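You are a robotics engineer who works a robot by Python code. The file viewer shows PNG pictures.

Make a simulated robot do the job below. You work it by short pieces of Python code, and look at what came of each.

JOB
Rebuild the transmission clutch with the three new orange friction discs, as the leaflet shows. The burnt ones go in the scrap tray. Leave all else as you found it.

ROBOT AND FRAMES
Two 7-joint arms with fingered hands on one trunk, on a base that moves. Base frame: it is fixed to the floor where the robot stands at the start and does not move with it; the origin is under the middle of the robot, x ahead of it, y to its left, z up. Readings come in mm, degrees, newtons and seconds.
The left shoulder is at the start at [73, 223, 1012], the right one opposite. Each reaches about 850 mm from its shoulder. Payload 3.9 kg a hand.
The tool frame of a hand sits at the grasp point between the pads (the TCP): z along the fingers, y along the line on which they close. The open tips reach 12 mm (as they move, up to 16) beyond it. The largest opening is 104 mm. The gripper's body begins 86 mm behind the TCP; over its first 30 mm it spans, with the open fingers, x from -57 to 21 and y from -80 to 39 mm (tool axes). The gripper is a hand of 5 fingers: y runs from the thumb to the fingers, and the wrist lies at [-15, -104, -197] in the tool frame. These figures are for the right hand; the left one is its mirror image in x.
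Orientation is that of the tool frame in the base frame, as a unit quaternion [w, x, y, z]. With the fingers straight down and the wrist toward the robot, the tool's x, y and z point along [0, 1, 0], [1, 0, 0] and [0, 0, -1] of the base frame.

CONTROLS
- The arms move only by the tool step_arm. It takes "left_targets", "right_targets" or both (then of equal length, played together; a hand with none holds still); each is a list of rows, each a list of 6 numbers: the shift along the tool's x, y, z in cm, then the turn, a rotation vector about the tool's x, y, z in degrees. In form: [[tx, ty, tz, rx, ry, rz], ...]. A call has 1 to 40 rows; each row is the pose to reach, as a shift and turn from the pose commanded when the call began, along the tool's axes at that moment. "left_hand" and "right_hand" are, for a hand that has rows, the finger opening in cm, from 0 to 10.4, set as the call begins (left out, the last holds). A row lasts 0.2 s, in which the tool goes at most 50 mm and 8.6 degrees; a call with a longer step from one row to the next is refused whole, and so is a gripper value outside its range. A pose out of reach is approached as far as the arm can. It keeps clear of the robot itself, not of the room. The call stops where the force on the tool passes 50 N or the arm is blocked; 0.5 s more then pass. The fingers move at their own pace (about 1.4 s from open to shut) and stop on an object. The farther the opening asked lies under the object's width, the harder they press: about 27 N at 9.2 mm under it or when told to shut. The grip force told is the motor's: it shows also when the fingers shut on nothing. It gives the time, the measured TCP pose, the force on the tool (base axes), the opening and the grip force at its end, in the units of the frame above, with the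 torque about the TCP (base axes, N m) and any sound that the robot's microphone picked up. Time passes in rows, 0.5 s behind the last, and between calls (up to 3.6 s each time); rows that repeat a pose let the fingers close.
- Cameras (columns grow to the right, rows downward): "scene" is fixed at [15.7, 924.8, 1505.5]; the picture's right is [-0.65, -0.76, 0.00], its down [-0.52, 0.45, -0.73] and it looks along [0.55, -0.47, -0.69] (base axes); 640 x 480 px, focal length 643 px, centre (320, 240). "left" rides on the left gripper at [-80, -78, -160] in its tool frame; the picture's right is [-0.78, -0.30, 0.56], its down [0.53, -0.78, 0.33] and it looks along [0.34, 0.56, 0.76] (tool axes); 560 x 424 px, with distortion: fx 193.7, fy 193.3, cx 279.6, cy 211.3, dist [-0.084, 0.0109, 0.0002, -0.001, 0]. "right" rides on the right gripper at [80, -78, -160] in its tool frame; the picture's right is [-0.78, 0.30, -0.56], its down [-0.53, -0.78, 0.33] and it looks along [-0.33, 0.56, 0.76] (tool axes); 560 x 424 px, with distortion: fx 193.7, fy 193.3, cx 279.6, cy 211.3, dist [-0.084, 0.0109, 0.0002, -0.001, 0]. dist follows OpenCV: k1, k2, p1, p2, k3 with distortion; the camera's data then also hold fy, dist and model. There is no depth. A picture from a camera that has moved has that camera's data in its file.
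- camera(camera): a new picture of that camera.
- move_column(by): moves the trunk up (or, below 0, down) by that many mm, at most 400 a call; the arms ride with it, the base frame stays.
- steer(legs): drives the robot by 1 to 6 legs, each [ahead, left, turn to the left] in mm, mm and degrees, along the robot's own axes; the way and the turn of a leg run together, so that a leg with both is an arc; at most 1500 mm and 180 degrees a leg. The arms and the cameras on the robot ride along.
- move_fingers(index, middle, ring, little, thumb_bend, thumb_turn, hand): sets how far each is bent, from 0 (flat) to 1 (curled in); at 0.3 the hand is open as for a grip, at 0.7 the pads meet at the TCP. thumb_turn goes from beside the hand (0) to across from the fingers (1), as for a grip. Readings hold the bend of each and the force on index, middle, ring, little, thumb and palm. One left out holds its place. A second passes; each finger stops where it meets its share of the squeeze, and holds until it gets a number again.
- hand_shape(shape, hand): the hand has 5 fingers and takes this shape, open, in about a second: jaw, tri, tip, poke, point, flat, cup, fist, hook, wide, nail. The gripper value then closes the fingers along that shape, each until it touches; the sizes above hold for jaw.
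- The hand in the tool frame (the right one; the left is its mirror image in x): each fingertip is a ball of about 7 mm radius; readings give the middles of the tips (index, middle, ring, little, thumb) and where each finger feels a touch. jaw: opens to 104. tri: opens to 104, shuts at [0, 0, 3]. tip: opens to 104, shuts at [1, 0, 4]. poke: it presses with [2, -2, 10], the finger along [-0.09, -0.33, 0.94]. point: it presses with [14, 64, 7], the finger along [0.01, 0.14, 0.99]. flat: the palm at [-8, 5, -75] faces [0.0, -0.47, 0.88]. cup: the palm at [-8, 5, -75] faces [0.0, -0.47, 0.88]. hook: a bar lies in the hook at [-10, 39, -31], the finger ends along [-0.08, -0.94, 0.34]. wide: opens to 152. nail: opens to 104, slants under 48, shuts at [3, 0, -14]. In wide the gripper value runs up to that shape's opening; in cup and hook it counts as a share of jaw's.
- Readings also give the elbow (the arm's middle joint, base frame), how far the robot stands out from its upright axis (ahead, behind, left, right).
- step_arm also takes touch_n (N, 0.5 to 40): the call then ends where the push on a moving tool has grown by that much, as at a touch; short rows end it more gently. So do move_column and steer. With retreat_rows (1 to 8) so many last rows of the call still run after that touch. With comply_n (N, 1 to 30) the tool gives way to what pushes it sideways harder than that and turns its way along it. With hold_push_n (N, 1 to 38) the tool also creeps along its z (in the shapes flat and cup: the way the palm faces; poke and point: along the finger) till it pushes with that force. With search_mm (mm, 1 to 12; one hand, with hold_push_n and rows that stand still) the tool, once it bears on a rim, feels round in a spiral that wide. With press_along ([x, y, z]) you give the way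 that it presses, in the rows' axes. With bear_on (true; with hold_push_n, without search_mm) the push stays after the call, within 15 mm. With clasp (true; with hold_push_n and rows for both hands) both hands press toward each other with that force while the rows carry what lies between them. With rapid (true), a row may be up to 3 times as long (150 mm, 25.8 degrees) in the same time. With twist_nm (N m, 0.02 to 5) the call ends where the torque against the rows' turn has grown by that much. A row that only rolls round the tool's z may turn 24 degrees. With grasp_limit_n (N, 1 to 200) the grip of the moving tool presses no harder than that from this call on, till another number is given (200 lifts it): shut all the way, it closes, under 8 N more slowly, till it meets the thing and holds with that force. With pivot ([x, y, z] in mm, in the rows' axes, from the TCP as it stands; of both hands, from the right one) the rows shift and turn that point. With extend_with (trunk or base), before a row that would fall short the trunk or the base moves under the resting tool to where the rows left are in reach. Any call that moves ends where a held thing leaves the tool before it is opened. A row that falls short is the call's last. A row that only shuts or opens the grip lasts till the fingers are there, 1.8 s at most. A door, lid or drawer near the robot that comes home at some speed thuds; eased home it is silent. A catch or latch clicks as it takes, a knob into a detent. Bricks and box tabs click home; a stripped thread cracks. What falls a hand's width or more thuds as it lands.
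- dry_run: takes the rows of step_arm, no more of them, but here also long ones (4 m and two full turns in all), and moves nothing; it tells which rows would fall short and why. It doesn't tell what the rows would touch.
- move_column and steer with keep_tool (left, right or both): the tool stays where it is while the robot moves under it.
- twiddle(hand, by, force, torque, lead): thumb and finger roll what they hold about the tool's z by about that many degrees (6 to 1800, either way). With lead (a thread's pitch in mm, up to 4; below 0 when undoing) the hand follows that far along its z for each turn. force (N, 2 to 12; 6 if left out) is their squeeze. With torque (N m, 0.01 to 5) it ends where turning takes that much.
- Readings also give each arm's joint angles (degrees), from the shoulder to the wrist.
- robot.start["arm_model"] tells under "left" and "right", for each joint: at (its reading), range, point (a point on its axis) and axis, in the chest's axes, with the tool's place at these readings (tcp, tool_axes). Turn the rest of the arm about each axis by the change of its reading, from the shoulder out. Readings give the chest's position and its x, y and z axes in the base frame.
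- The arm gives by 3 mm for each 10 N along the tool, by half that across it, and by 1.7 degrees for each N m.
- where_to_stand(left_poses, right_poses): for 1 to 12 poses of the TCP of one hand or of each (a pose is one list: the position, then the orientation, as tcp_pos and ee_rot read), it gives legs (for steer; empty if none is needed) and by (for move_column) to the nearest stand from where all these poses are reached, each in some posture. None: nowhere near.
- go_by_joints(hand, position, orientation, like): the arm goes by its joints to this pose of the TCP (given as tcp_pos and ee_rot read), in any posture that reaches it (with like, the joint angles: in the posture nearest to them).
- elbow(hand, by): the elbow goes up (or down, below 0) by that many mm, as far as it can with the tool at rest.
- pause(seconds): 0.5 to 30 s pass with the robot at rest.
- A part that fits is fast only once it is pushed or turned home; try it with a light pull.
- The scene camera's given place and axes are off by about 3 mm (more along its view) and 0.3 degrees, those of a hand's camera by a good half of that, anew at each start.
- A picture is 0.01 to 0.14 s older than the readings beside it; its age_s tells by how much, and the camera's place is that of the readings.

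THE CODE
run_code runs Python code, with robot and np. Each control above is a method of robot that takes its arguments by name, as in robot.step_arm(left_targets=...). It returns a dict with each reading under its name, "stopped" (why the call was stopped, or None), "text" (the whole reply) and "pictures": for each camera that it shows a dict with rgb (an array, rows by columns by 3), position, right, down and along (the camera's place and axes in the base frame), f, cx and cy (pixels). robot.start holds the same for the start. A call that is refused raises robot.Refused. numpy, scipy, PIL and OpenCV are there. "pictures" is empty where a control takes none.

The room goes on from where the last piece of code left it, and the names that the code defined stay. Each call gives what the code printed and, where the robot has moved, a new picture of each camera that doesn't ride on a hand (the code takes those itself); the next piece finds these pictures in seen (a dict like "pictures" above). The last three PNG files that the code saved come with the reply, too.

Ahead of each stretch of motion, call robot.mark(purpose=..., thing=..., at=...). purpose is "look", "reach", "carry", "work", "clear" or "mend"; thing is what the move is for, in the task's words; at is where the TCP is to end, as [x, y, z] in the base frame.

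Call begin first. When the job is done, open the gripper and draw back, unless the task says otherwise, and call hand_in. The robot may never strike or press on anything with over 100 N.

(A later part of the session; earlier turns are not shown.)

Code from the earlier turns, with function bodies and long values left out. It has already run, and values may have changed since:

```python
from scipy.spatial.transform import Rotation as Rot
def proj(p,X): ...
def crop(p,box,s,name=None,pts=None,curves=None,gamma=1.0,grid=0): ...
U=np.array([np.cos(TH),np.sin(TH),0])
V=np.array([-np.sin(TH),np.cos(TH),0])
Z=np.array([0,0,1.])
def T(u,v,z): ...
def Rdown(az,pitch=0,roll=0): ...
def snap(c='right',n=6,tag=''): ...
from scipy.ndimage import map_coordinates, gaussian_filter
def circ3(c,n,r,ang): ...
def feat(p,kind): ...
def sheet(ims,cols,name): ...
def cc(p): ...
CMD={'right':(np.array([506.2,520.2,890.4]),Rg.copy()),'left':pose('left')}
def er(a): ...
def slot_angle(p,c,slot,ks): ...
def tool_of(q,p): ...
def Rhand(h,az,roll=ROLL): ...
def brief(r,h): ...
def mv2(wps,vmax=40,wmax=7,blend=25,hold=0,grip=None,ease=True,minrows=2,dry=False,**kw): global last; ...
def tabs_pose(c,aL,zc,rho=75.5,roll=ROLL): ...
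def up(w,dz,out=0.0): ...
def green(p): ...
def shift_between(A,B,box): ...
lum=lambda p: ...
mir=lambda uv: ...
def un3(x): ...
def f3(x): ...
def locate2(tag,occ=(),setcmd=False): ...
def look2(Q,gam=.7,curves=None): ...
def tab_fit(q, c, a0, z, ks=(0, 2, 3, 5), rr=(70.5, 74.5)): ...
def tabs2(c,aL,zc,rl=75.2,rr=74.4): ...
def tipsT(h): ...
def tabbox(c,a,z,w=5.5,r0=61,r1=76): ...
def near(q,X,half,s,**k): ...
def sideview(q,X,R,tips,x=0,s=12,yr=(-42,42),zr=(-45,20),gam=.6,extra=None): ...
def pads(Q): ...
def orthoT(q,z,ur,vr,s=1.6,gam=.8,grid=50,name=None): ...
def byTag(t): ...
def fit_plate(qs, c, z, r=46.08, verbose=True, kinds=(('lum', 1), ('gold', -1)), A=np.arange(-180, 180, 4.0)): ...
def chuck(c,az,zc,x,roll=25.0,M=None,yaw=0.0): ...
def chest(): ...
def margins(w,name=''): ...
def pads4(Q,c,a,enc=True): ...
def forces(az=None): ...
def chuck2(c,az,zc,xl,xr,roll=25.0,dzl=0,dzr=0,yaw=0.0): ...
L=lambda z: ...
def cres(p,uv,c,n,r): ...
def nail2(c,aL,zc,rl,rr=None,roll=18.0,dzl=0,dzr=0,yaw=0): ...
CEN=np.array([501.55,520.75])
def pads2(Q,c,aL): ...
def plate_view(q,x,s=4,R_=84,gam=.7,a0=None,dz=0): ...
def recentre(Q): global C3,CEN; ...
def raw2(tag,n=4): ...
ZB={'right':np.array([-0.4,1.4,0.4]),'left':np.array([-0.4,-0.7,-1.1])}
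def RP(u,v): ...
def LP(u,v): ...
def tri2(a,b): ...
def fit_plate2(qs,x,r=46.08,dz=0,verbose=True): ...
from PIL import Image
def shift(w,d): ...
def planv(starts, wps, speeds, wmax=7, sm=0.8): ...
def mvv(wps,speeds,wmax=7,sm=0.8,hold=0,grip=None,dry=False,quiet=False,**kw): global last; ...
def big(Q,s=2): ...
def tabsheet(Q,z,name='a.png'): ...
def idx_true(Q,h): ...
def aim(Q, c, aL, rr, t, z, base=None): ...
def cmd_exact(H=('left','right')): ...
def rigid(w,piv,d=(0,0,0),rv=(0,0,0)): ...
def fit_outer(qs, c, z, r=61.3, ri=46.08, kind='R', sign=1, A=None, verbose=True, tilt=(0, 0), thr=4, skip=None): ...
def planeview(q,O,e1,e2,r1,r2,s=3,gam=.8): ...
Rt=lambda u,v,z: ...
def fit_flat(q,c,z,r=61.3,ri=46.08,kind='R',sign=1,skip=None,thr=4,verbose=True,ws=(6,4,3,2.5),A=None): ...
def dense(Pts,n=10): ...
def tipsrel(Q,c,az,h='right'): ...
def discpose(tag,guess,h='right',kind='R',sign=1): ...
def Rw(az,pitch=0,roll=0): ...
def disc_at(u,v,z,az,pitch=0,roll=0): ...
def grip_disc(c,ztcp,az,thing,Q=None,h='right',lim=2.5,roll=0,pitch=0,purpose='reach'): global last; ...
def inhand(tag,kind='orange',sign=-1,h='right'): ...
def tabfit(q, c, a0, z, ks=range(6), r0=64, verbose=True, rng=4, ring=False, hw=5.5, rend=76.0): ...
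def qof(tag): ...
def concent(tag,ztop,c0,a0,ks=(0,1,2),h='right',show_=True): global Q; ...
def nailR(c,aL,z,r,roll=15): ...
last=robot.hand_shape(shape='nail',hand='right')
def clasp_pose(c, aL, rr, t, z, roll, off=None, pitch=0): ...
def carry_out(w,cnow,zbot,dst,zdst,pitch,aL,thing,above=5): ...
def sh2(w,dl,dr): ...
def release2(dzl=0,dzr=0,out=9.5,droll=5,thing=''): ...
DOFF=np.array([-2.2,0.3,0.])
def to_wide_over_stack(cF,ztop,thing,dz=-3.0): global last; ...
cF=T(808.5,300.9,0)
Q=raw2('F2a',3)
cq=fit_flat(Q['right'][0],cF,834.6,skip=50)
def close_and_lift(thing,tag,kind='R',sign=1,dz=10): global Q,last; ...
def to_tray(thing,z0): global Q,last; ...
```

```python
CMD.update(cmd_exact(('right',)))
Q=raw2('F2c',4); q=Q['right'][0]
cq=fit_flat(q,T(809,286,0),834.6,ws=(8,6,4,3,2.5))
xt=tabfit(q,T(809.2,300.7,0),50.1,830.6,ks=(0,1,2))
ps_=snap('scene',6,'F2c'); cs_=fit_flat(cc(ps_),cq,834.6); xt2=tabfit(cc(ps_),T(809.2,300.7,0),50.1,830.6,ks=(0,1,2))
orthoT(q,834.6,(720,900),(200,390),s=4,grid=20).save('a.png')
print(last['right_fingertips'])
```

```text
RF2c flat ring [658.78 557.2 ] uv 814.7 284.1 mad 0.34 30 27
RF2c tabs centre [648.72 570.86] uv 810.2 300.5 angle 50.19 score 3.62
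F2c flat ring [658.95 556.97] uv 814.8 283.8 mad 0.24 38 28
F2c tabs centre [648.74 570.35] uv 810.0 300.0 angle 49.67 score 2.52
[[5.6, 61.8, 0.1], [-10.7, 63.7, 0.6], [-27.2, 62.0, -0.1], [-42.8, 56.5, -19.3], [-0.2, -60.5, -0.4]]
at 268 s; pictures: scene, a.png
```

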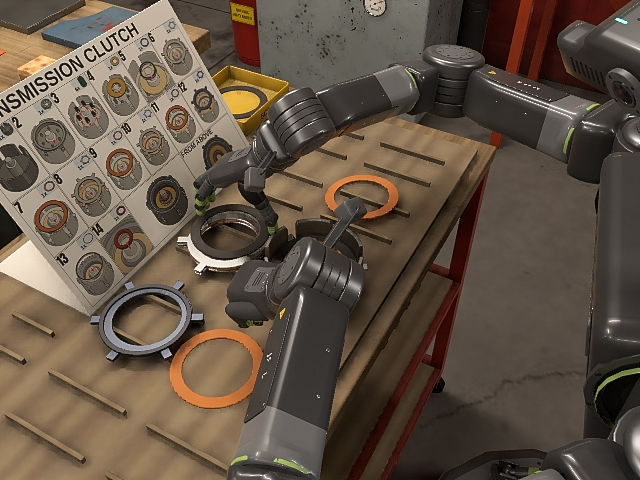

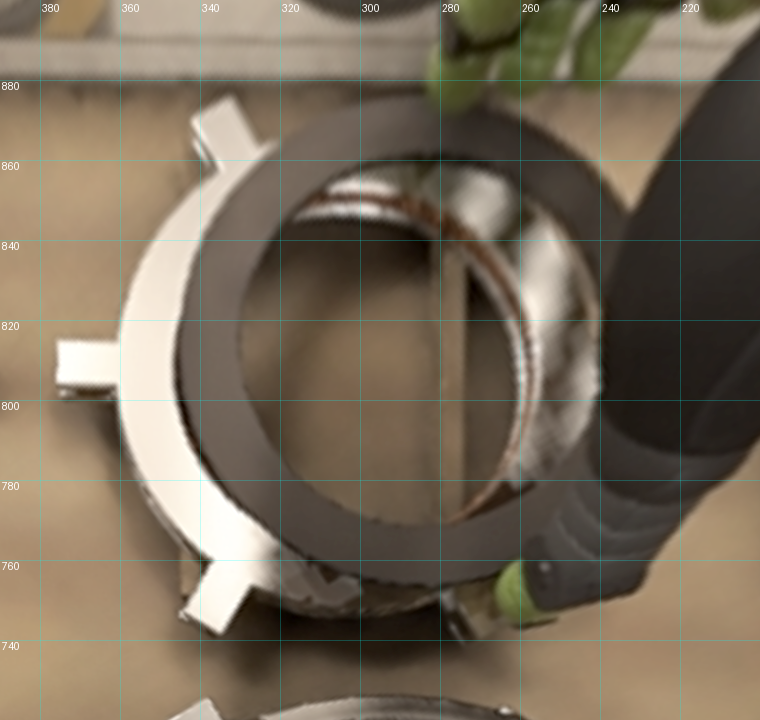

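```python
Rv=Rdown(26); cPl=T(810,300.4,0)
def vpose(v,z): 
    mid=np.array([3.0,-0.5,0]); return {'right':(T(810,v,z)-Rv@mid,Rv)}
X0,R0=CMD['right']
robot.mark(purpose='mend',thing='second burnt friction disc',at=vpose(243.4,837.3)['right'][0].round(0).tolist())
r=mvv([{'right':(X0+8*Z,R0)},vpose(225,852),vpose(213,848),vpose(214,837.3)],[8,14,10,8],sm=0.6,grip=6.0,grasp_limit_n=200)
print(last['right_fingertips'])
r=mvv([vpose(238,837.3),vpose(243.2,837.3)],[7,3],sm=0.5)
Q=raw2('F2d',4); q=Q['right'][0]
cq=fit_flat(q,cPl,834.6,ws=(8,6,4,3,2.5),skip=50)
xt=tabfit(q,cPl,50.1,830.6,ks=(0,1,2,3))
orthoT(q,834.6,(720,900),(200,390),s=4,grid=20).save('a.png')
```

```text
rows 9 stopped: None clock 270.7 heard None []
  right tcp [681.9, 487.5, 836.8] F [0.4, 0.0, 0.1] M [0.0, 0.01, 0.01] w 60.0 gf 0.0 ff [0.0, 0.0, 0.0, 0.0, 0.0, 0.0]
      idx [6.5, 36.7, 3.9] thumb [-0.4, -37.8, 3.0] touch None q [96.0, 42.0, -76.0, 101.0, -126.0, 82.0, -118.0]
      err [ 0.6 -0.1 -0.5] [-0.1 -0.2 -0. ]
[[6.5, 36.7, 3.9], [-10.5, 38.1, 4.3], [-25.7, 37.4, 0.2], [-41.4, 35.8, -11.5], [-0.4, -37.8, 3.0]]
rows 7 stopped: None clock 272.6 heard None []
  right tcp [669.7, 515.7, 837.6] F [0.8, -0.2, -0.5] M [0.01, -0.01, -0.02] w 60.0 gf 0.0 ff [0.3, 0.0, 0.0, 0.1, 0.0, 0.1]
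      idx [6.5, 36.7, 3.9] thumb [-0.4, -37.8, 3.0] touch [[11.5, 33.2, 6.0], None, None, None, None] q [96.0, 37.0, -77.0, 99.0, -127.0, 83.0, -116.0]
      err [-1.1  0.9  0.3] [-0.1 -0.2 -0. ]
RF2d flat ring [645.52 572.41] uv 807.8 303.1 mad 0.45 31 49
RF2d tabs centre [646.73 573.6 ] uv 809.3 303.7 angle 50.26 score 3.1
at 273 s; pictures: scene, a.png
```

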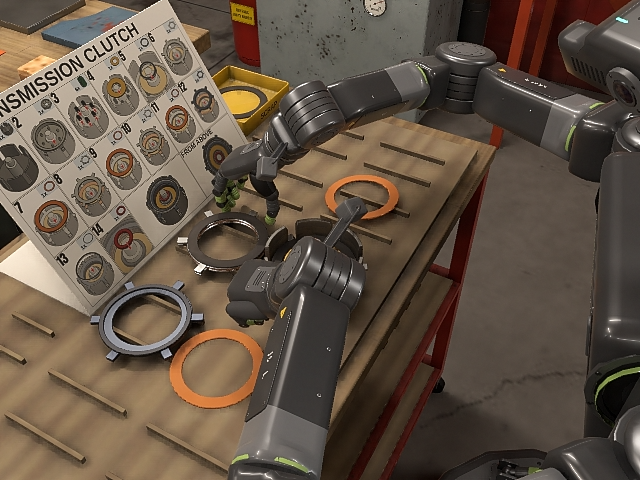

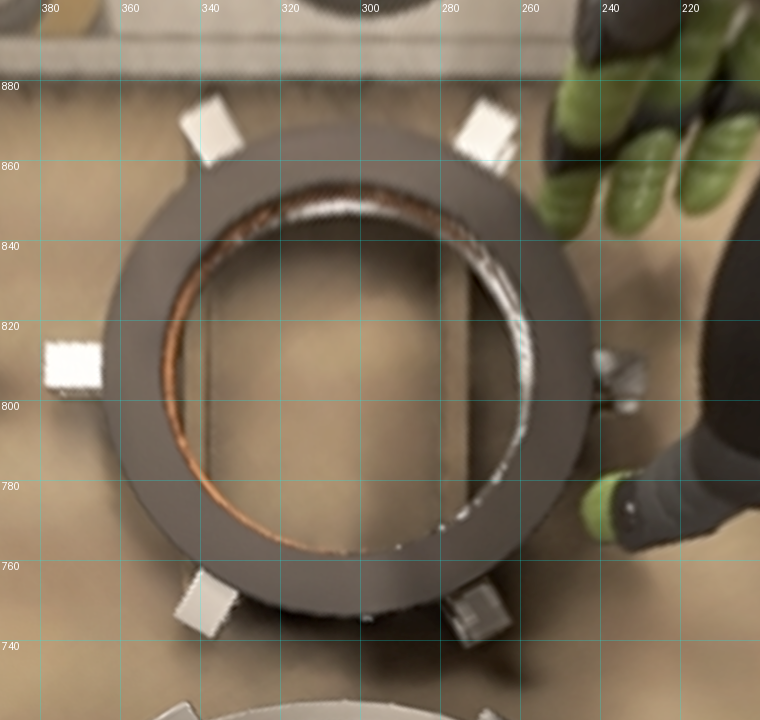

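```python
cF=T(808.2,303.2,0)
R=Rw(28,-0.4,0); Xg=np.r_[cF[:2],834.6-4.3]-R@DOFF
X0,R0=CMD['right']
robot.mark(purpose='mend',thing='second burnt friction disc',at=Xg.round(0).tolist())
r=mvv([{'right':(X0+10*Z-3*V,R0)},{'right':(Xg+18*Z+1.5*U-25*V,R)},{'right':(Xg+14*Z+1*U,R)},{'right':(Xg,R)}],[5,14,12,6],sm=0.6,grip=13.0)
def close_and_lift(thing,tag,kind='R',sign=1,dz=10,lim=3,purpose='carry'):
    global last,Q
    X0,R0=CMD['right']
    last=robot.step_arm(right_targets=[[0,0,0,0,0,0]],right_hand=10.8,grasp_limit_n=lim); brief(last,'right'); print(last['clock'])
    if last['right_finger forces'][4]<2.8:
        last=robot.pause(seconds=0.5); brief(last,'right')
    robot.mark(purpose=purpose,thing=thing,at=(X0+dz*Z).round(0).tolist())
    r=mvv([{'right':(X0+dz*Z,R0)}],[3.5],sm=0.5)
    Q=raw2(tag,3); inhand('R'+tag,kind,sign)
    crop(Q['right'][0],(180,130,380,380),4,'a.png',gamma=.8)
    near(Q['left'][0],X0,55,8,gamma=.7).save('b.png')
if not r['stopped'] and max(last['right_finger forces'])<0.5: close_and_lift('second burnt friction disc','F2e',purpose='mend')
```

```text
rows 11 stopped: None clock 275.3 heard None []
  right tcp [644.0, 575.0, 829.6] F [1.3, 0.0, 0.0] M [0.0, -0.02, 0.0] w 123.4 gf 0.0 ff [0.0, 0.1, 0.0, 0.0, 0.0, 0.0]
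      idx [5.5, 70.7, -2.6] thumb [-0.2, -72.6, -6.3] touch None q [96.0, 27.0, -79.0, 94.0, -129.0, 84.0, -113.0]
      err [-0.6  0.5 -0.7] [-0.1  0.2 -0.1]
  right tcp [642.7, 574.8, 829.8] F [0.43, 0.26, 1.08] M [0.05, -0.09, -0.01] w 120.6 gf 2.9 ff [3.8, 0.1, 0.4, 0.0, 3.6, 0.0]
      idx [5.9, 63.4, 1.3] thumb [-0.5, -69.9, -4.3] touch [[5.9, 57.3, -3.2], None, [-26.0, 54.8, 2.2], None, [-1.3, -63.7, -3.6]] q [97.0, 27.0, -79.0, 94.0, -129.0, 84.0, -113.0]
276.5
rows 4 stopped: None clock 277.7 heard None []
  right tcp [643.6, 574.8, 840.1] F [0.7, -0.8, 0.0] M [0.0, 0.05, 0.0] w 120.5 gf 3.1 ff [3.2, 0.0, 0.3, 0.0, 3.7, 0.0]
      idx [5.9, 63.4, 1.3] thumb [-0.5, -69.9, -4.3] touch [[5.9, 57.1, -0.8], None, [-26.5, 53.9, 0.2], None, [-0.8, -64.8, -3.0]] q [98.0, 27.0, -78.0, 94.0, -128.0, 85.0, -114.0]
      err [-1.   0.3 -0.2] [-0.1  0.  -0.1]
RF2e centre [-5.4  -2.39 -2.69] top z at thumb -3.2 index -2.0 ring -2.3, left edge -2.0
at 278 s; pictures: scene, a.png, b.png
```

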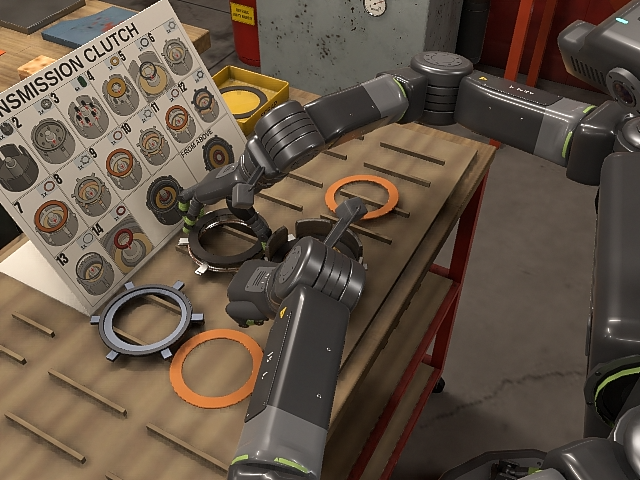

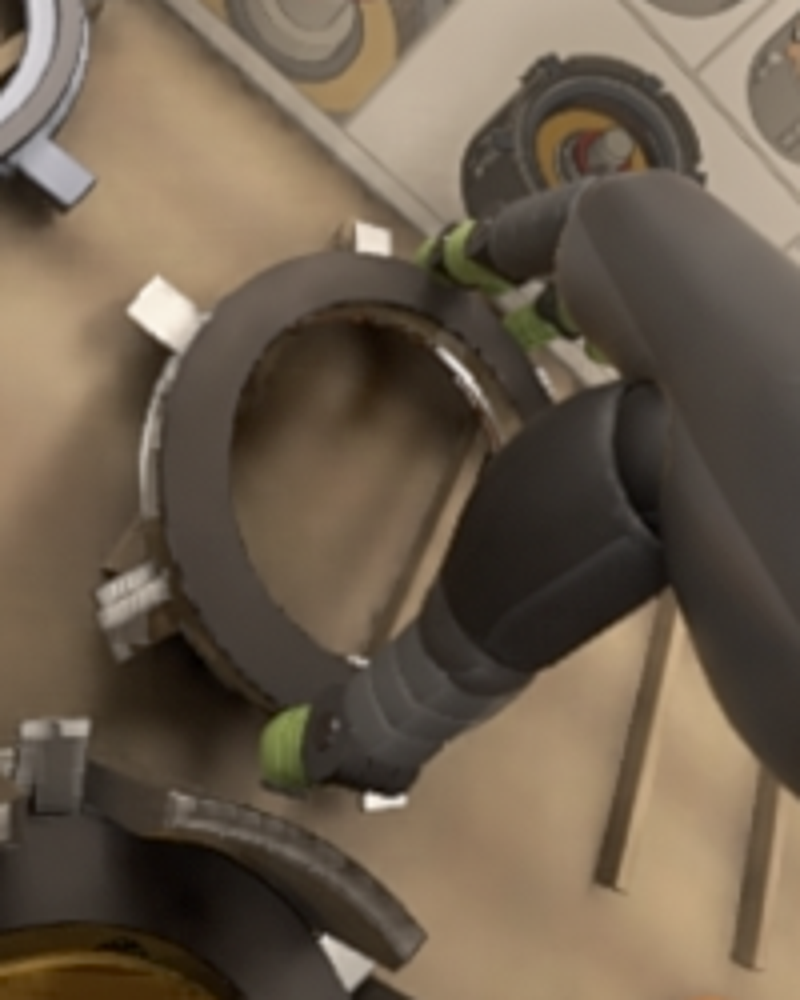

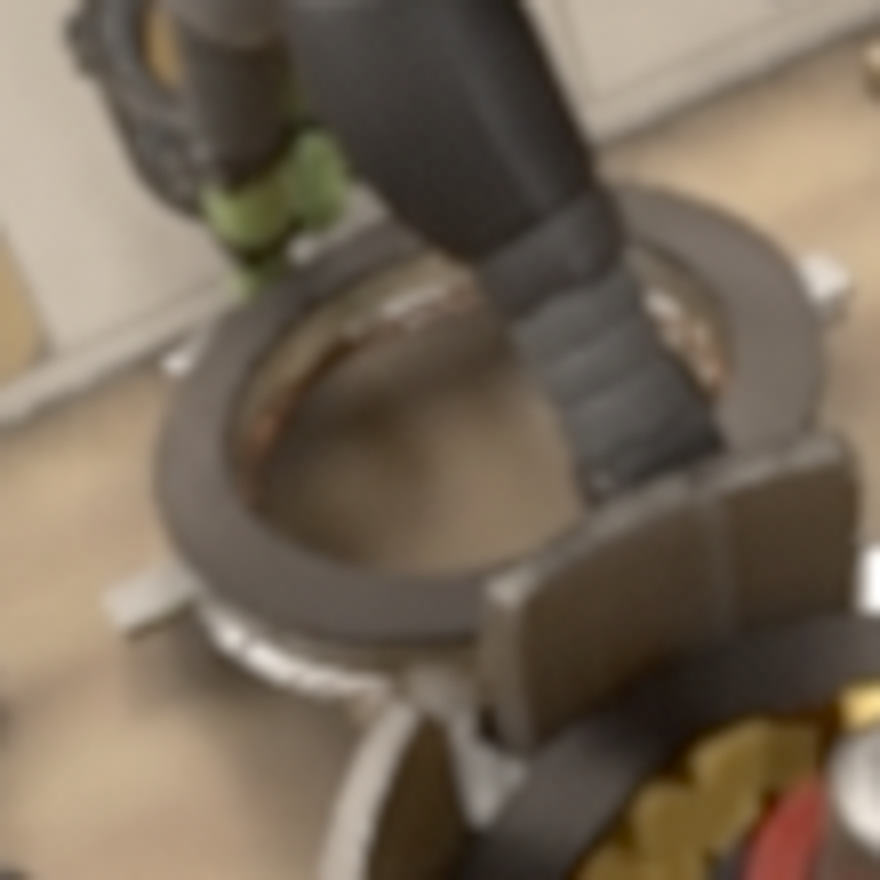

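```python
print(last['right_fingertips'])
last=robot.pause(seconds=1.0); brief(last,'right'); print(last['clock'])
Q=raw2('F2f',4); inhand('RF2e','R',1); inhand('RF2f','R',1)
a,b=[np.asarray(byTag(t)['rgb']).astype(float)[160:340,195:345].mean(2) for t in ('RF2e','RF2f')]
im=np.hstack([a,b,128+4*(b-a)]).clip(0,255).astype(np.uint8)
Image.fromarray(im).resize((im.shape[1]*3,im.shape[0]*3),Image.BICUBIC).save('a.png')
```

```text
[[5.9, 63.4, 1.3], [-10.8, 69.9, -3.6], [-27.7, 60.4, -0.6], [-43.6, 57.1, -20.4], [-0.5, -69.9, -4.3]]
  right tcp [643.6, 574.7, 839.9] F [0.22, 0.09, -0.74] M [0.02, 0.01, -0.01] w 120.5 gf 3.3 ff [3.2, 0.1, 0.3, 0.0, 3.7, 0.1]
      idx [5.9, 63.4, 1.3] thumb [-0.5, -69.9, -4.3] touch [[5.5, 56.9, -0.8], None, [-27.1, 53.6, -0.2], None, [-0.9, -63.3, -3.5]] q [98.0, 27.0, -78.0, 94.0, -128.0, 85.0, -114.0]
278.7
RF2e centre [-5.4  -2.39 -2.69] top z at thumb -3.2 index -2.0 ring -2.3, left edge -2.0
RF2f centre [-5.43 -2.37 -2.66] top z at thumb -3.2 index -2.0 ring -2.3, left edge -2.0
at 279 s; pictures: scene, a.png
```

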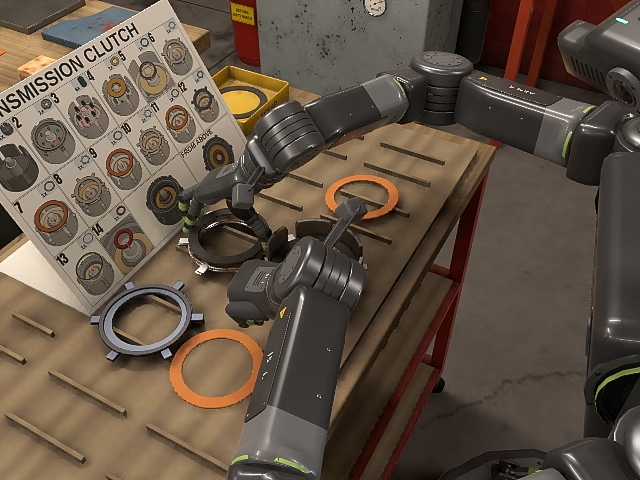

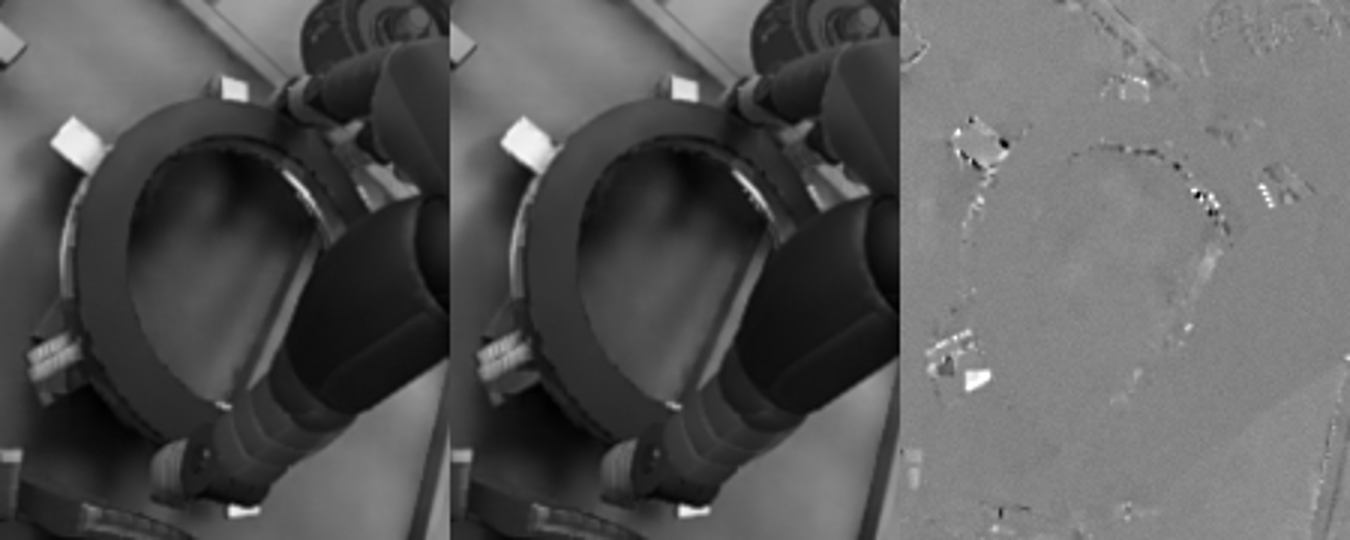

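```python
def to_tray(thing,z0,doff):
    global last,Q,DOFF
    DOFF=np.array([doff[0],doff[1],0.])
    TP=[disc_at(810,250,z0+4,27,0,0),disc_at(820,75,max(z0+4,852),15,2,0),disc_at(870,-25,872,6,6,0),disc_at(985,-48,880,0,11,0),disc_at(1021,-48,874,0,12,0),disc_at(1022,-48,845.5,0,12,0)]
    robot.mark(purpose='carry',thing=thing,at=TP[-1]['right'][0].round(0).tolist())
    r=mvv(TP,[16,30,30,30,22,12],sm=1.6)
    if not r['stopped']:
        robot.mark(purpose='clear',thing=thing,at=TP[-1]['right'][0].round(0).tolist())
        last=robot.step_arm(right_targets=[[0,0,0,0,0,0]],right_hand=12.9,grasp_limit_n=200); brief(last,'right'); print(last['stopped'],last.get('heard'),last['clock'])
    DOFF=np.array([-2.2,0.3,0.])
    Q=raw2('tr',3); crop(Q['right'][0],(120,100,420,400),3,'a.png')
to_tray('second burnt friction disc',840.3,(-5.4,-2.0))
```

```text
rows 24 stopped: stopped in row 22 (right hand): the held thing left the tool; the commanded pose is now the measured one clock 283.4 heard None []
  right tcp [965.7, 322.8, 869.8] F [0.7, 0.4, 0.4] M [0.01, 0.0, -0.05] w 107.5 gf 3.0 ff [0.0, 0.0, 0.1, 0.0, 0.0, 0.0]
      idx [5.4, 60.0, 2.5] thumb [0.2, -62.5, -0.6] touch None q [99.0, 39.0, -74.0, 46.0, -133.0, 59.0, -138.0]
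      err [-0.5  0.6  0.1] [-0.3  0.1  0.3]
at 283 s; pictures: scene, a.png
```

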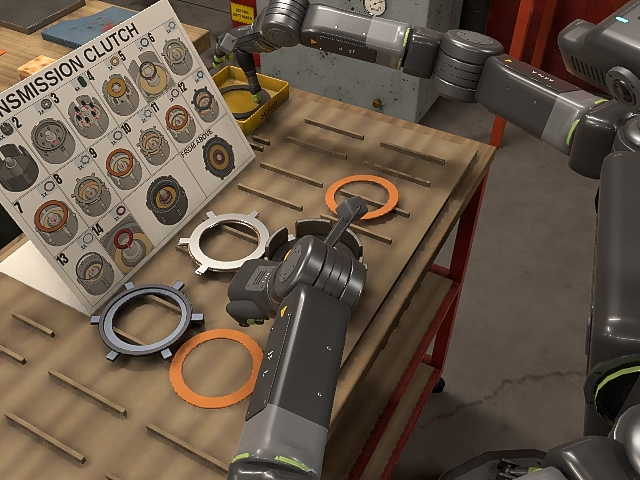

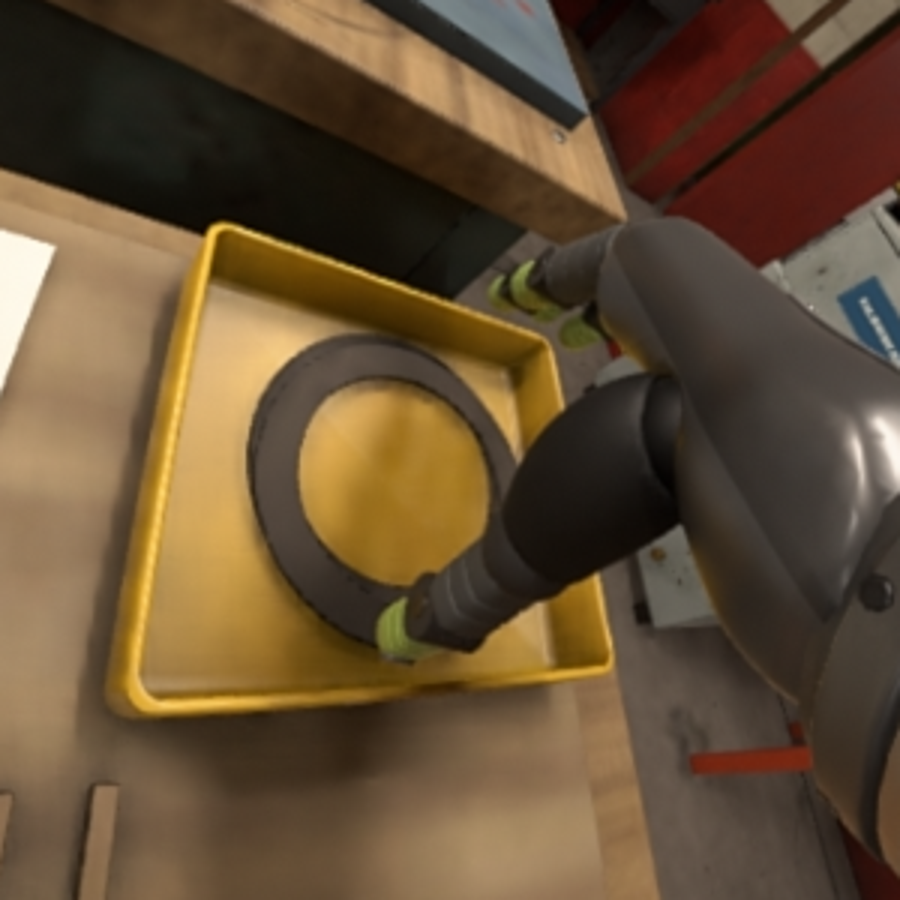

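```python
CMD.update(cmd_exact(('right',)))
cpos,cR=chest()
PM={'right':np.array([2.8,-2.3,-14.5]),'left':np.array([-2.8,-2.3,-14.5])}
def pinch_pose(c,az,z,h='right',R=None,rmid=53.7):
    R=Rdown(az) if R is None else R
    return {h:(np.r_[c[:2],z]-rmid*er(az)-R@PM[h],R)}
cB=np.array([597.9,336.3]); cC=np.array([473.8,709.2]); cK=T(809.5,303,0)
for az in (40,50,56,62): margins(pinch_pose(cB,az,825),'B az%d'%az); margins(pinch_pose(cB,az,870),'   hi')
for az in (62,68,72): margins(pinch_pose(cK,az,836),'stack az%d'%az)
for az in (-15,-26,-39): margins(pinch_pose(cC,az,818,'left'),'C az%d'%az); margins(pinch_pose(cK,az,842,'left'),'   stack')
ps_=snap('scene',10,'B0'); qs_=cc(ps_)
QL=raw2('B0',4)
xB=fit_outer([qs_,QL['left'][0]],cB,820.9,kind='orange',sign=-1,tilt=(0.091,0.019))
xt=tabfit(qs_,cK,50.1,830.6,ks=(0,1,2,4,5))
sheet([orthoT(qs_,821,(590,770),(10,190),s=3,grid=20),near(qs_,np.array([967,325,830]),54,5)],2,'a.png')
```

```text
B az40 r q[92, 84, -80, 140, -120, 66, -127] err 0.0 margin 4(j4)
   hi r q[98, 83, -75, 140, -110, 72, -130] err 0.0 margin 4(j4)
B az50 r q[92, 87, -81, 137, -112, 59, -144] err 0.0 margin 7(j4)
   hi r q[97, 86, -75, 136, -103, 65, -146] err 0.0 margin 8(j4)
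B az56 r q[92, 88, -81, 134, -106, 55, -155] err 0.0 margin 10(j4)
   hi r q[97, 87, -75, 133, -98, 63, -157] err 0.0 margin 11(j4)
B az62 r q[92, 88, -80, 131, -99, 53, -166] err 0.0 margin 6(j7)
   hi r q[97, 88, -75, 131, -92, 61, -167] err 0.0 margin 5(j7)
stack az62 r q[94, 41, -77, 102, -113, 65, -150] err 0.0 margin 22(j7)
stack az68 r q[93, 42, -76, 99, -108, 64, -160] err 0.0 margin 12(j7)
stack az72 r q[92, 42, -75, 97, -105, 63, -167] err 0.0 margin 5(j7)
C az-15 l q[97, 58, -85, 115, 78, -55, 15] err 0.0 margin 29(j4)
   stack l q[101, 19, -85, 86, 73, -60, 25] err 0.0 margin 42(j2)
C az-26 l q[91, 57, -78, 109, 89, -57, -6] err 0.0 margin 35(j4)
   stack l q[97, 19, -80, 81, 80, -60, 5] err 0.0 margin 42(j2)
C az-39 l q[86, 53, -69, 101, 97, -65, -27] err 0.0 margin 43(j4)
   stack l q[94, 16, -72, 72, 88, -66, -18] err 0.0 margin 39(j2)
ring [596.93 337.51 822.57] uv 678.2 101.2 slope deg (far, left) [-5.6  0.9] mad 0.24 [(57, 31), (40, 50)]
B0 tabs centre [645.39 568.68] uv 806.3 299.6 angle 50.82 score 2.43
at 283 s; pictures: scene, a.png
```

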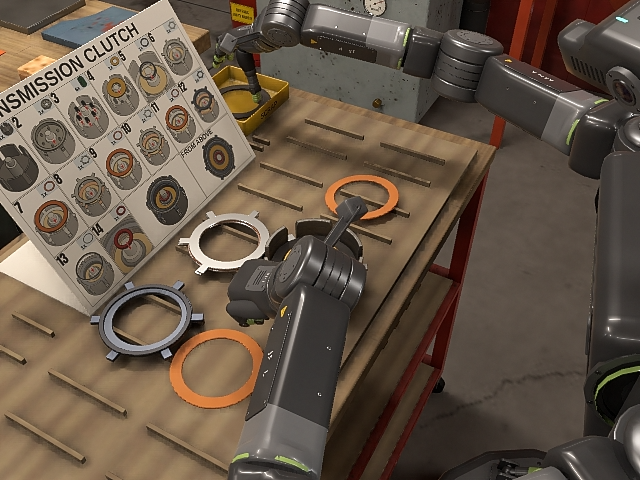

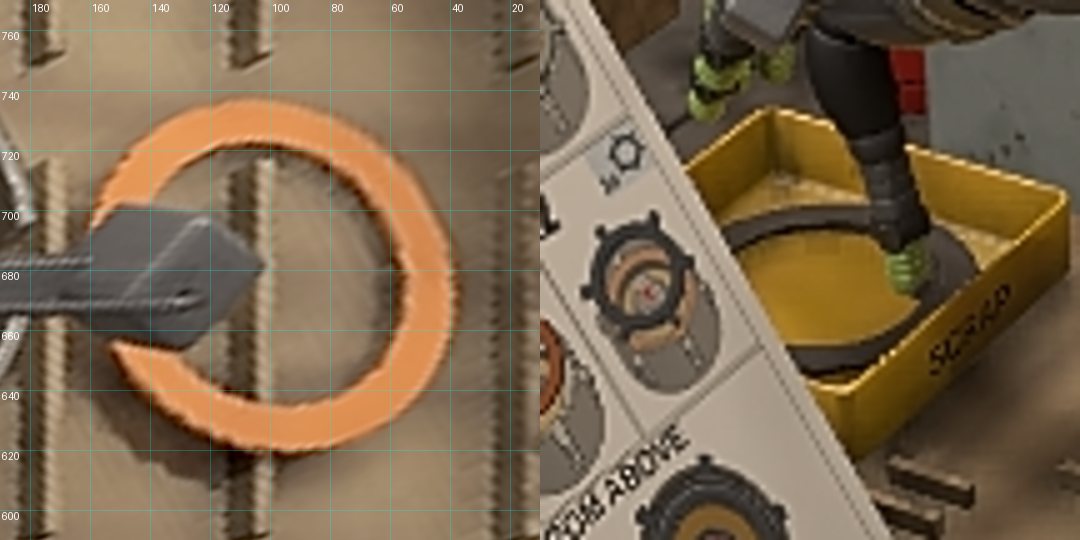

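```python
azB=54
X0,R0=CMD['right']
PBp=pinch_pose(cB,azB,866)
robot.mark(purpose='reach',thing='second new orange friction disc',at=pinch_pose(cB,azB,825.5)['right'][0].round(0).tolist())
r=mvv([{'right':(X0+18*Z-8*U,R0)},disc_at(900,-30,888,8,6),PBp],[14,40,42],sm=1.2,quiet=True)
last=robot.hand_shape(shape='nail',hand='right')
r=mvv([pinch_pose(cB,azB,858),pinch_pose(cB,azB,840)],[4,8],sm=0.6,grip=2.4,grasp_limit_n=200)
Q=raw2('Ba',4); q=Q['right'][0]
xB=fit_outer([q,qs_],cB,820.9,kind='orange',sign=-1,tilt=(0.091,0.019))
xB1=fit_outer([q],cB,820.9,kind='orange',sign=-1,tilt=(0.091,0.019))
tipsrel(Q,xB,azB)
crop(q,(170,90,390,310),4,'a.png',gamma=.9)
```

```text
rows 14 stopped: None clock 286.8 heard None []
      err [ 0.6  0.  -0.1] [ 0.1 -0.1  0.1]
rows 6 stopped: None clock 289.6 heard None []
  right tcp [570.8, 293.9, 825.4] F [-0.6, 0.5, -0.3] M [0.01, 0.0, 0.01] w 26.3 gf 2.7 ff [0.0, 0.1, 0.0, 0.1, 0.0, 0.0]
      idx [2.3, 19.2, -14.5] thumb [1.7, -20.9, -14.4] touch None q [86.0, 88.0, -70.0, 135.0, -104.0, 59.0, -153.0]
      err [ 0.8  0.8 -0.1] [ 0.1 -0.   0.1]
ring [596.86 336.85 822.24] uv 677.9 100.6 slope deg (far, left) [-5.4  1. ] mad 0.2 [(28, 50), (57, 31)]
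ring [597.58 337.55 820.78] uv 678.9 101.0 slope deg (far, left) [-5.2  1.5] mad 0.16 [(29, 50)]
cam tcp [569.6 293.4 825.6] tips [[-1.2, -32.0, 840.2], [-12.9, -55.0, 873.2], [-29.4, -58.2, 881.1], [-39.4, -59.3, 888.3], [-1.8, -72.1, 840.0]]
at 290 s; pictures: scene, a.png
```

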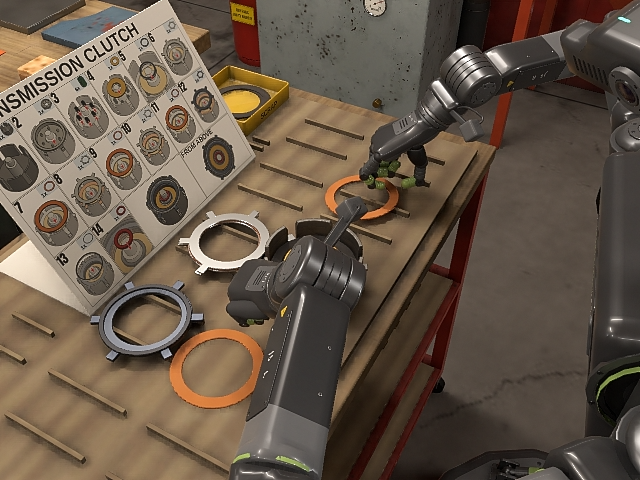

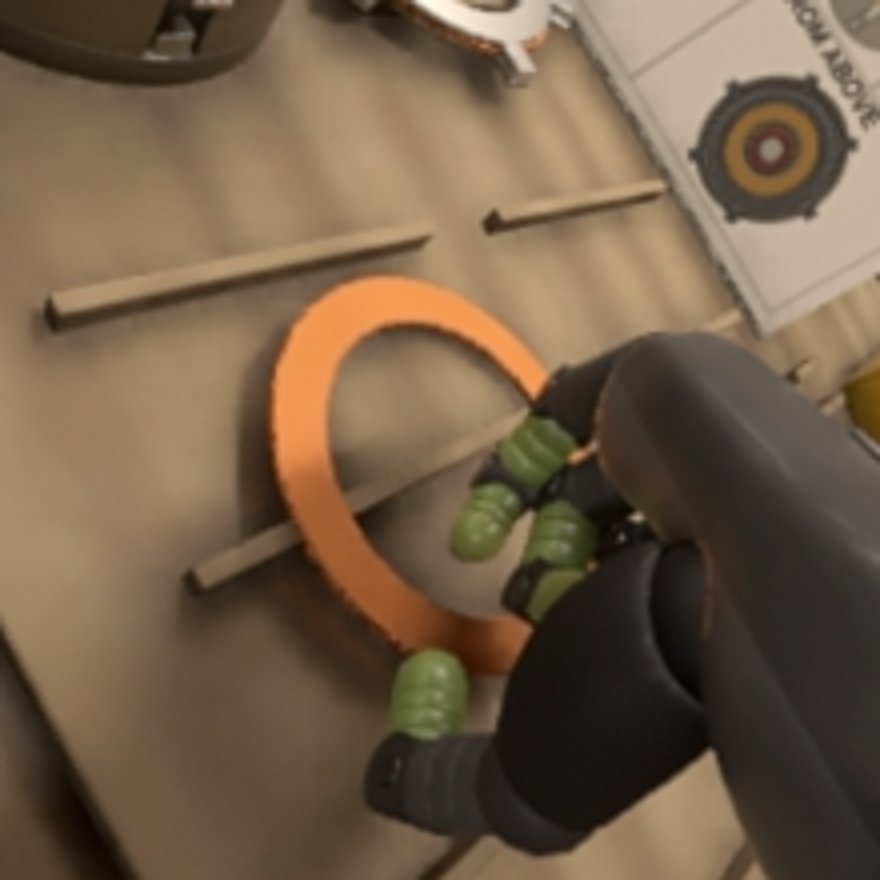

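```python
R=Rdown(azB); X0=CMD['right'][0]
Xg=X0+1.4*R[:,0]-1.6*R[:,1]; Xg[2]=810.4
r=mvv([{'right':(Xg+9*Z,R)},{'right':(Xg,R)}],[5,5],sm=0.5,grip=2.1)
if np.linalg.norm(last['right_contact_force'])<4:
    last=robot.step_arm(right_targets=[[0,0,0,0,0,0]],right_hand=0.0,grasp_limit_n=16); brief(last,'right'); print(last['clock'],last['stopped'])
Q=raw2('Bb',4); q=Q['right'][0]
xB1=fit_outer([q],cB,820.9,kind='orange',sign=-1,tilt=(0.091,0.019))
tipsrel(Q,xB1,azB)
crop(q,(170,90,390,310),4,'a.png',gamma=.9)
```

```text
rows 5 stopped: None clock 291.0 heard None []
  right tcp [567.4, 290.9, 809.9] F [-0.5, 0.3, -0.9] M [-0.02, 0.0, 0.0] w 21.5 gf 0.0 ff [0.1, 0.0, 0.0, 0.0, 0.0, 0.0]
      idx [2.4, 16.5, -14.1] thumb [2.2, -18.0, -14.9] touch None q [84.0, 88.0, -72.0, 135.0, -107.0, 56.0, -152.0]
      err [-0.5 -1.7 -0.5] [ 0.1 -0.   0.1]
  right tcp [567.4, 291.0, 810.2] F [0.18, -0.08, 0.36] M [-0.01, 0.04, 0.04] w 8.7 gf 5.2 ff [4.9, 0.1, 0.0, 0.1, 8.2, 0.0]
      idx [4.0, 11.1, -14.3] thumb [2.8, -13.4, -15.8] touch [[3.2, 5.7, -10.3], None, None, None, [2.1, -8.2, -9.6]] q [84.0, 88.0, -72.0, 135.0, -107.0, 56.0, -152.0]
292.6 None
ring [596.36 335.57 822.86] uv 677.0 99.6 slope deg (far, left) [-4.4  4.3] mad 0.13 [(31, 42)]
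cam tcp [567.7 291.4 810.7] tips [[1.2, -41.5, 825.1], [-12.7, -56.4, 864.3], [-27.4, -59.4, 871.2], [-39.4, -59.7, 877.9], [-0.1, -66.0, 826.5]]
at 293 s; pictures: scene, a.png
```

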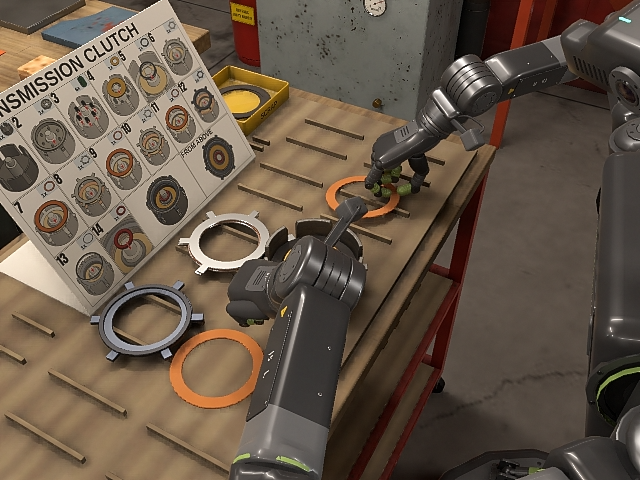

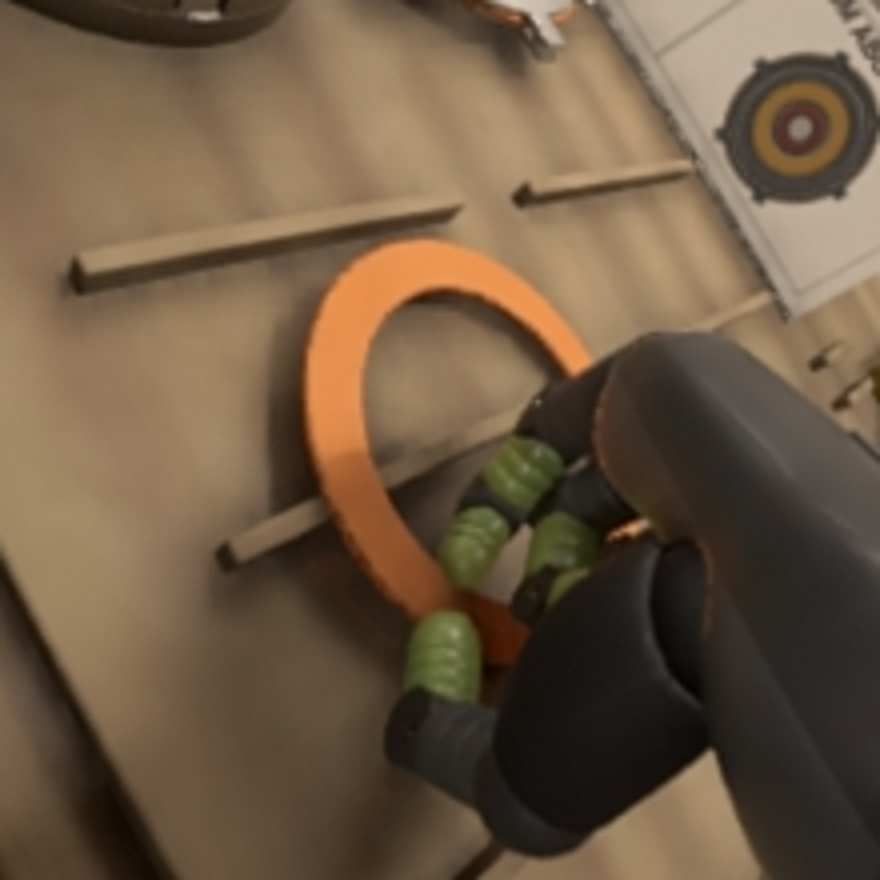

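```python
X0,R0=CMD['right']
robot.mark(purpose='carry',thing='second new orange friction disc',at=(X0+14*Z).round(0).tolist())
last=robot.pause(seconds=0.5); brief(last,'right'); print(last['clock'])
r=mvv([{'right':(X0+14*Z,R0)}],[4],sm=0.6)
def inpinch(tag,h='right',guess=None):
    p=byTag(tag); q=dict(cc(p)); q['position']=q['position']+ZB[h]; X,R=tool_of(q,p)
    best=None
    for pit in ((0,-6,-12,-20) if guess is None else (guess,)):
        Rp=R@Rot.from_euler('x',-pit,degrees=True).as_matrix(); c=X+R@(PM[h]+[0,1,2])+Rp@[0,53.7,0]; n=-Rp[:,2]
        try: x=fit_outer([q],c,c[2],kind='orange',sign=-1,verbose=False,tilt=tuple(n[:2]/n[2]))
        except Exception as e: continue
        n=np.r_[x[3:5],1]; n/=np.linalg.norm(n)
        P=proj(q,circ3(x[:3],n,53.7,np.arange(0,360,5.))); s=np.clip(map_coordinates(feat(q,'orange'),P[:,::-1].T,order=1),0,40).mean()
        P=proj(q,np.r_[circ3(x[:3],n,43,np.arange(0,360,5.)),circ3(x[:3],n,64.5,np.arange(0,360,5.))]); s-=np.clip(map_coordinates(feat(q,'orange'),P[:,::-1].T,order=1)-15,0,40).mean()
        if best is None or s>best[0]: best=(s,x,n)
    s,x,n=best; c=R.T@(x[:3]-X); nt=R.T@n
    print(tag,'centre in tool',c.round(1),'pitch(far up) %.1f roll(+x up) %.1f'%(np.degrees(np.arctan2(-nt[1],-nt[2])),np.degrees(np.arctan2(-nt[0],-nt[2]))),'world',x[:3].round(1),'uv',(x[:2]@np.c_[U[:2],V[:2]]).round(1),'score %.1f'%s)
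    box=(170,90,390,330) if h=='right' else (170,90,390,330)
    crop(q,box,4,'a.png',gamma=.9,curves=[(circ3(x[:3],n,r_,np.arange(0,361,3.)),(0,255,255,200)) for r_ in (46.08,61.3)])
    return x,n,c,nt
Q=raw2('Bc',4); xB,nB,cBt,nBt=inpinch('RBc')
```

```text
right tcp [567.2, 291.0, 810.1] F [0.09, 0.44, 0.74] M [-0.02, 0.02, 0.01] w 8.6 gf 7.2 ff [4.9, 0.1, 0.1, 0.1, 7.7, 0.0]
      idx [3.0, 10.8, -14.5] thumb [2.8, -13.4, -15.8] touch [[1.4, 5.7, -10.3], None, None, None, [2.8, -7.6, -10.1]] q [84.0, 88.0, -72.0, 135.0, -107.0, 56.0, -152.0]
293.1
rows 5 stopped: None clock 294.5 heard None []
  right tcp [568.4, 291.4, 823.7] F [-0.5, -0.3, -0.1] M [-0.03, 0.02, 0.01] w 7.4 gf 16.3 ff [13.9, 0.1, 0.1, 0.0, 17.6, 0.0]
      idx [5.9, 10.9, -12.7] thumb [3.4, -12.6, -16.0] touch [[3.1, 7.7, -8.9], None, None, None, [3.8, -7.2, -10.9]] q [85.0, 88.0, -70.0, 135.0, -105.0, 58.0, -153.0]
      err [ 0.5 -1.2 -0.7] [ 0.1 -0.   0.1]
RBc centre in tool [ 4.5 51.7 -3.3] pitch(far up) -10.6 roll(+x up) 0.8 world [594.5 336.7 828.2] uv [675.7 101.2] score 19.0
at 295 s; pictures: scene, a.png
```

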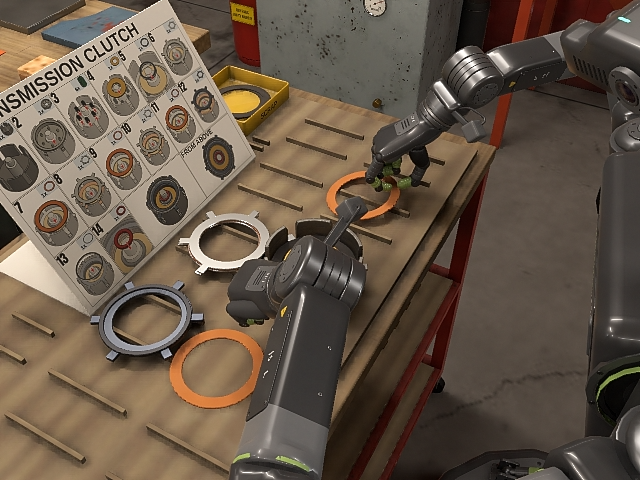

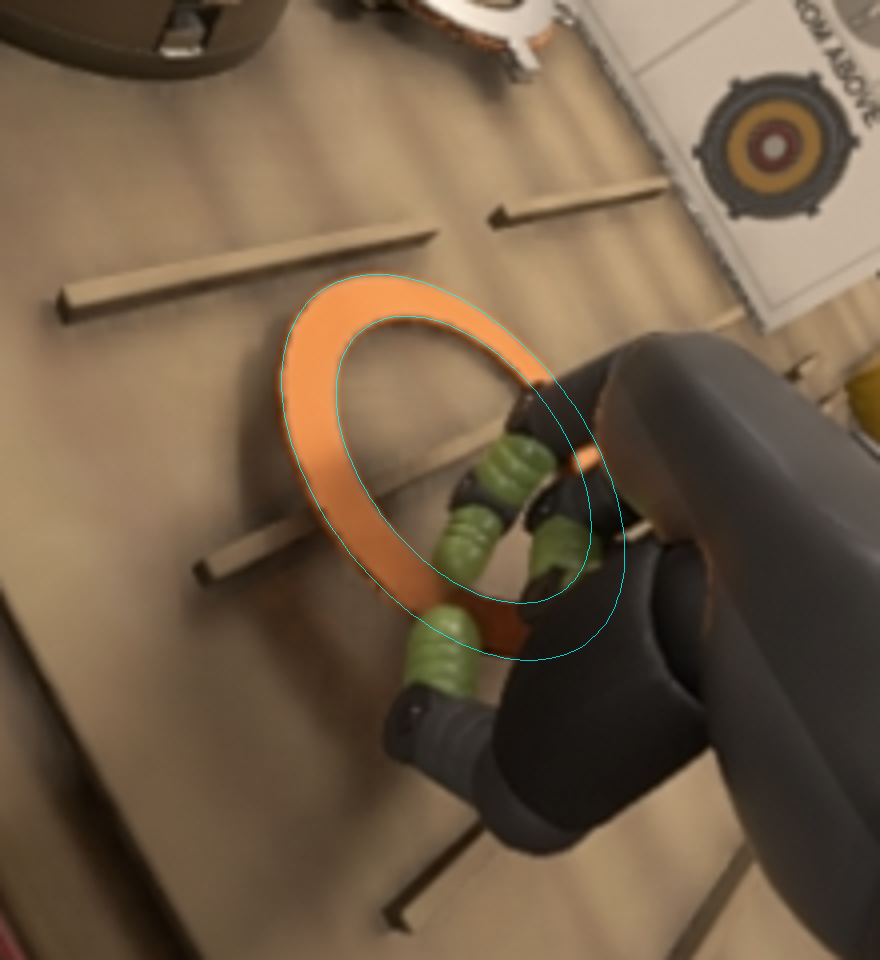

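```python
X0,R0=CMD['right']; pp=X0+R0@PM['right']
Wn=rigid({'right':CMD['right']},pp,[0,0,10],-10.6*er(azB+90))
print('far rise',(Rot.from_rotvec(-10.6*er(azB+90),degrees=True).apply(100*er(azB)))[2])
r=mvv([Wn],[6],wmax=3.5,sm=0.8)
Q=raw2('Bd',4); xB,nB,cBt,nBt=inpinch('RBd')
print('world slope',(-np.degrees(xB[3:5]@np.c_[er(azB)[:2],er(azB+90)[:2]])).round(1))
```

```text
far rise 18.395135061272015
rows 5 stopped: stopped in row 5 (right hand): the held thing left the tool; the commanded pose is now the measured one clock 296.4 heard None []
  right tcp [568.8, 293.9, 835.7] F [-0.3, 0.3, -0.4] M [-0.01, -0.02, 0.0] w 0.1 gf 8.0 ff [0.1, 0.1, 0.0, 0.1, 0.0, 0.0]
      idx [3.1, 4.8, -13.1] thumb [2.2, -7.2, -14.9] touch None q [83.0, 96.0, -72.0, 139.0, -111.0, 44.0, -150.0]
      err [-0.6  0.1  0.5] [0.2 0.1 0.1]
RBd centre in tool [-9.6 47.  24.2] pitch(far up) -13.6 roll(+x up) 4.3 world [607.1 330.6 820.2] uv [685.2  91.1] score 15.2
world slope [-2.8  4.4]
at 297 s; pictures: scene, a.png
```

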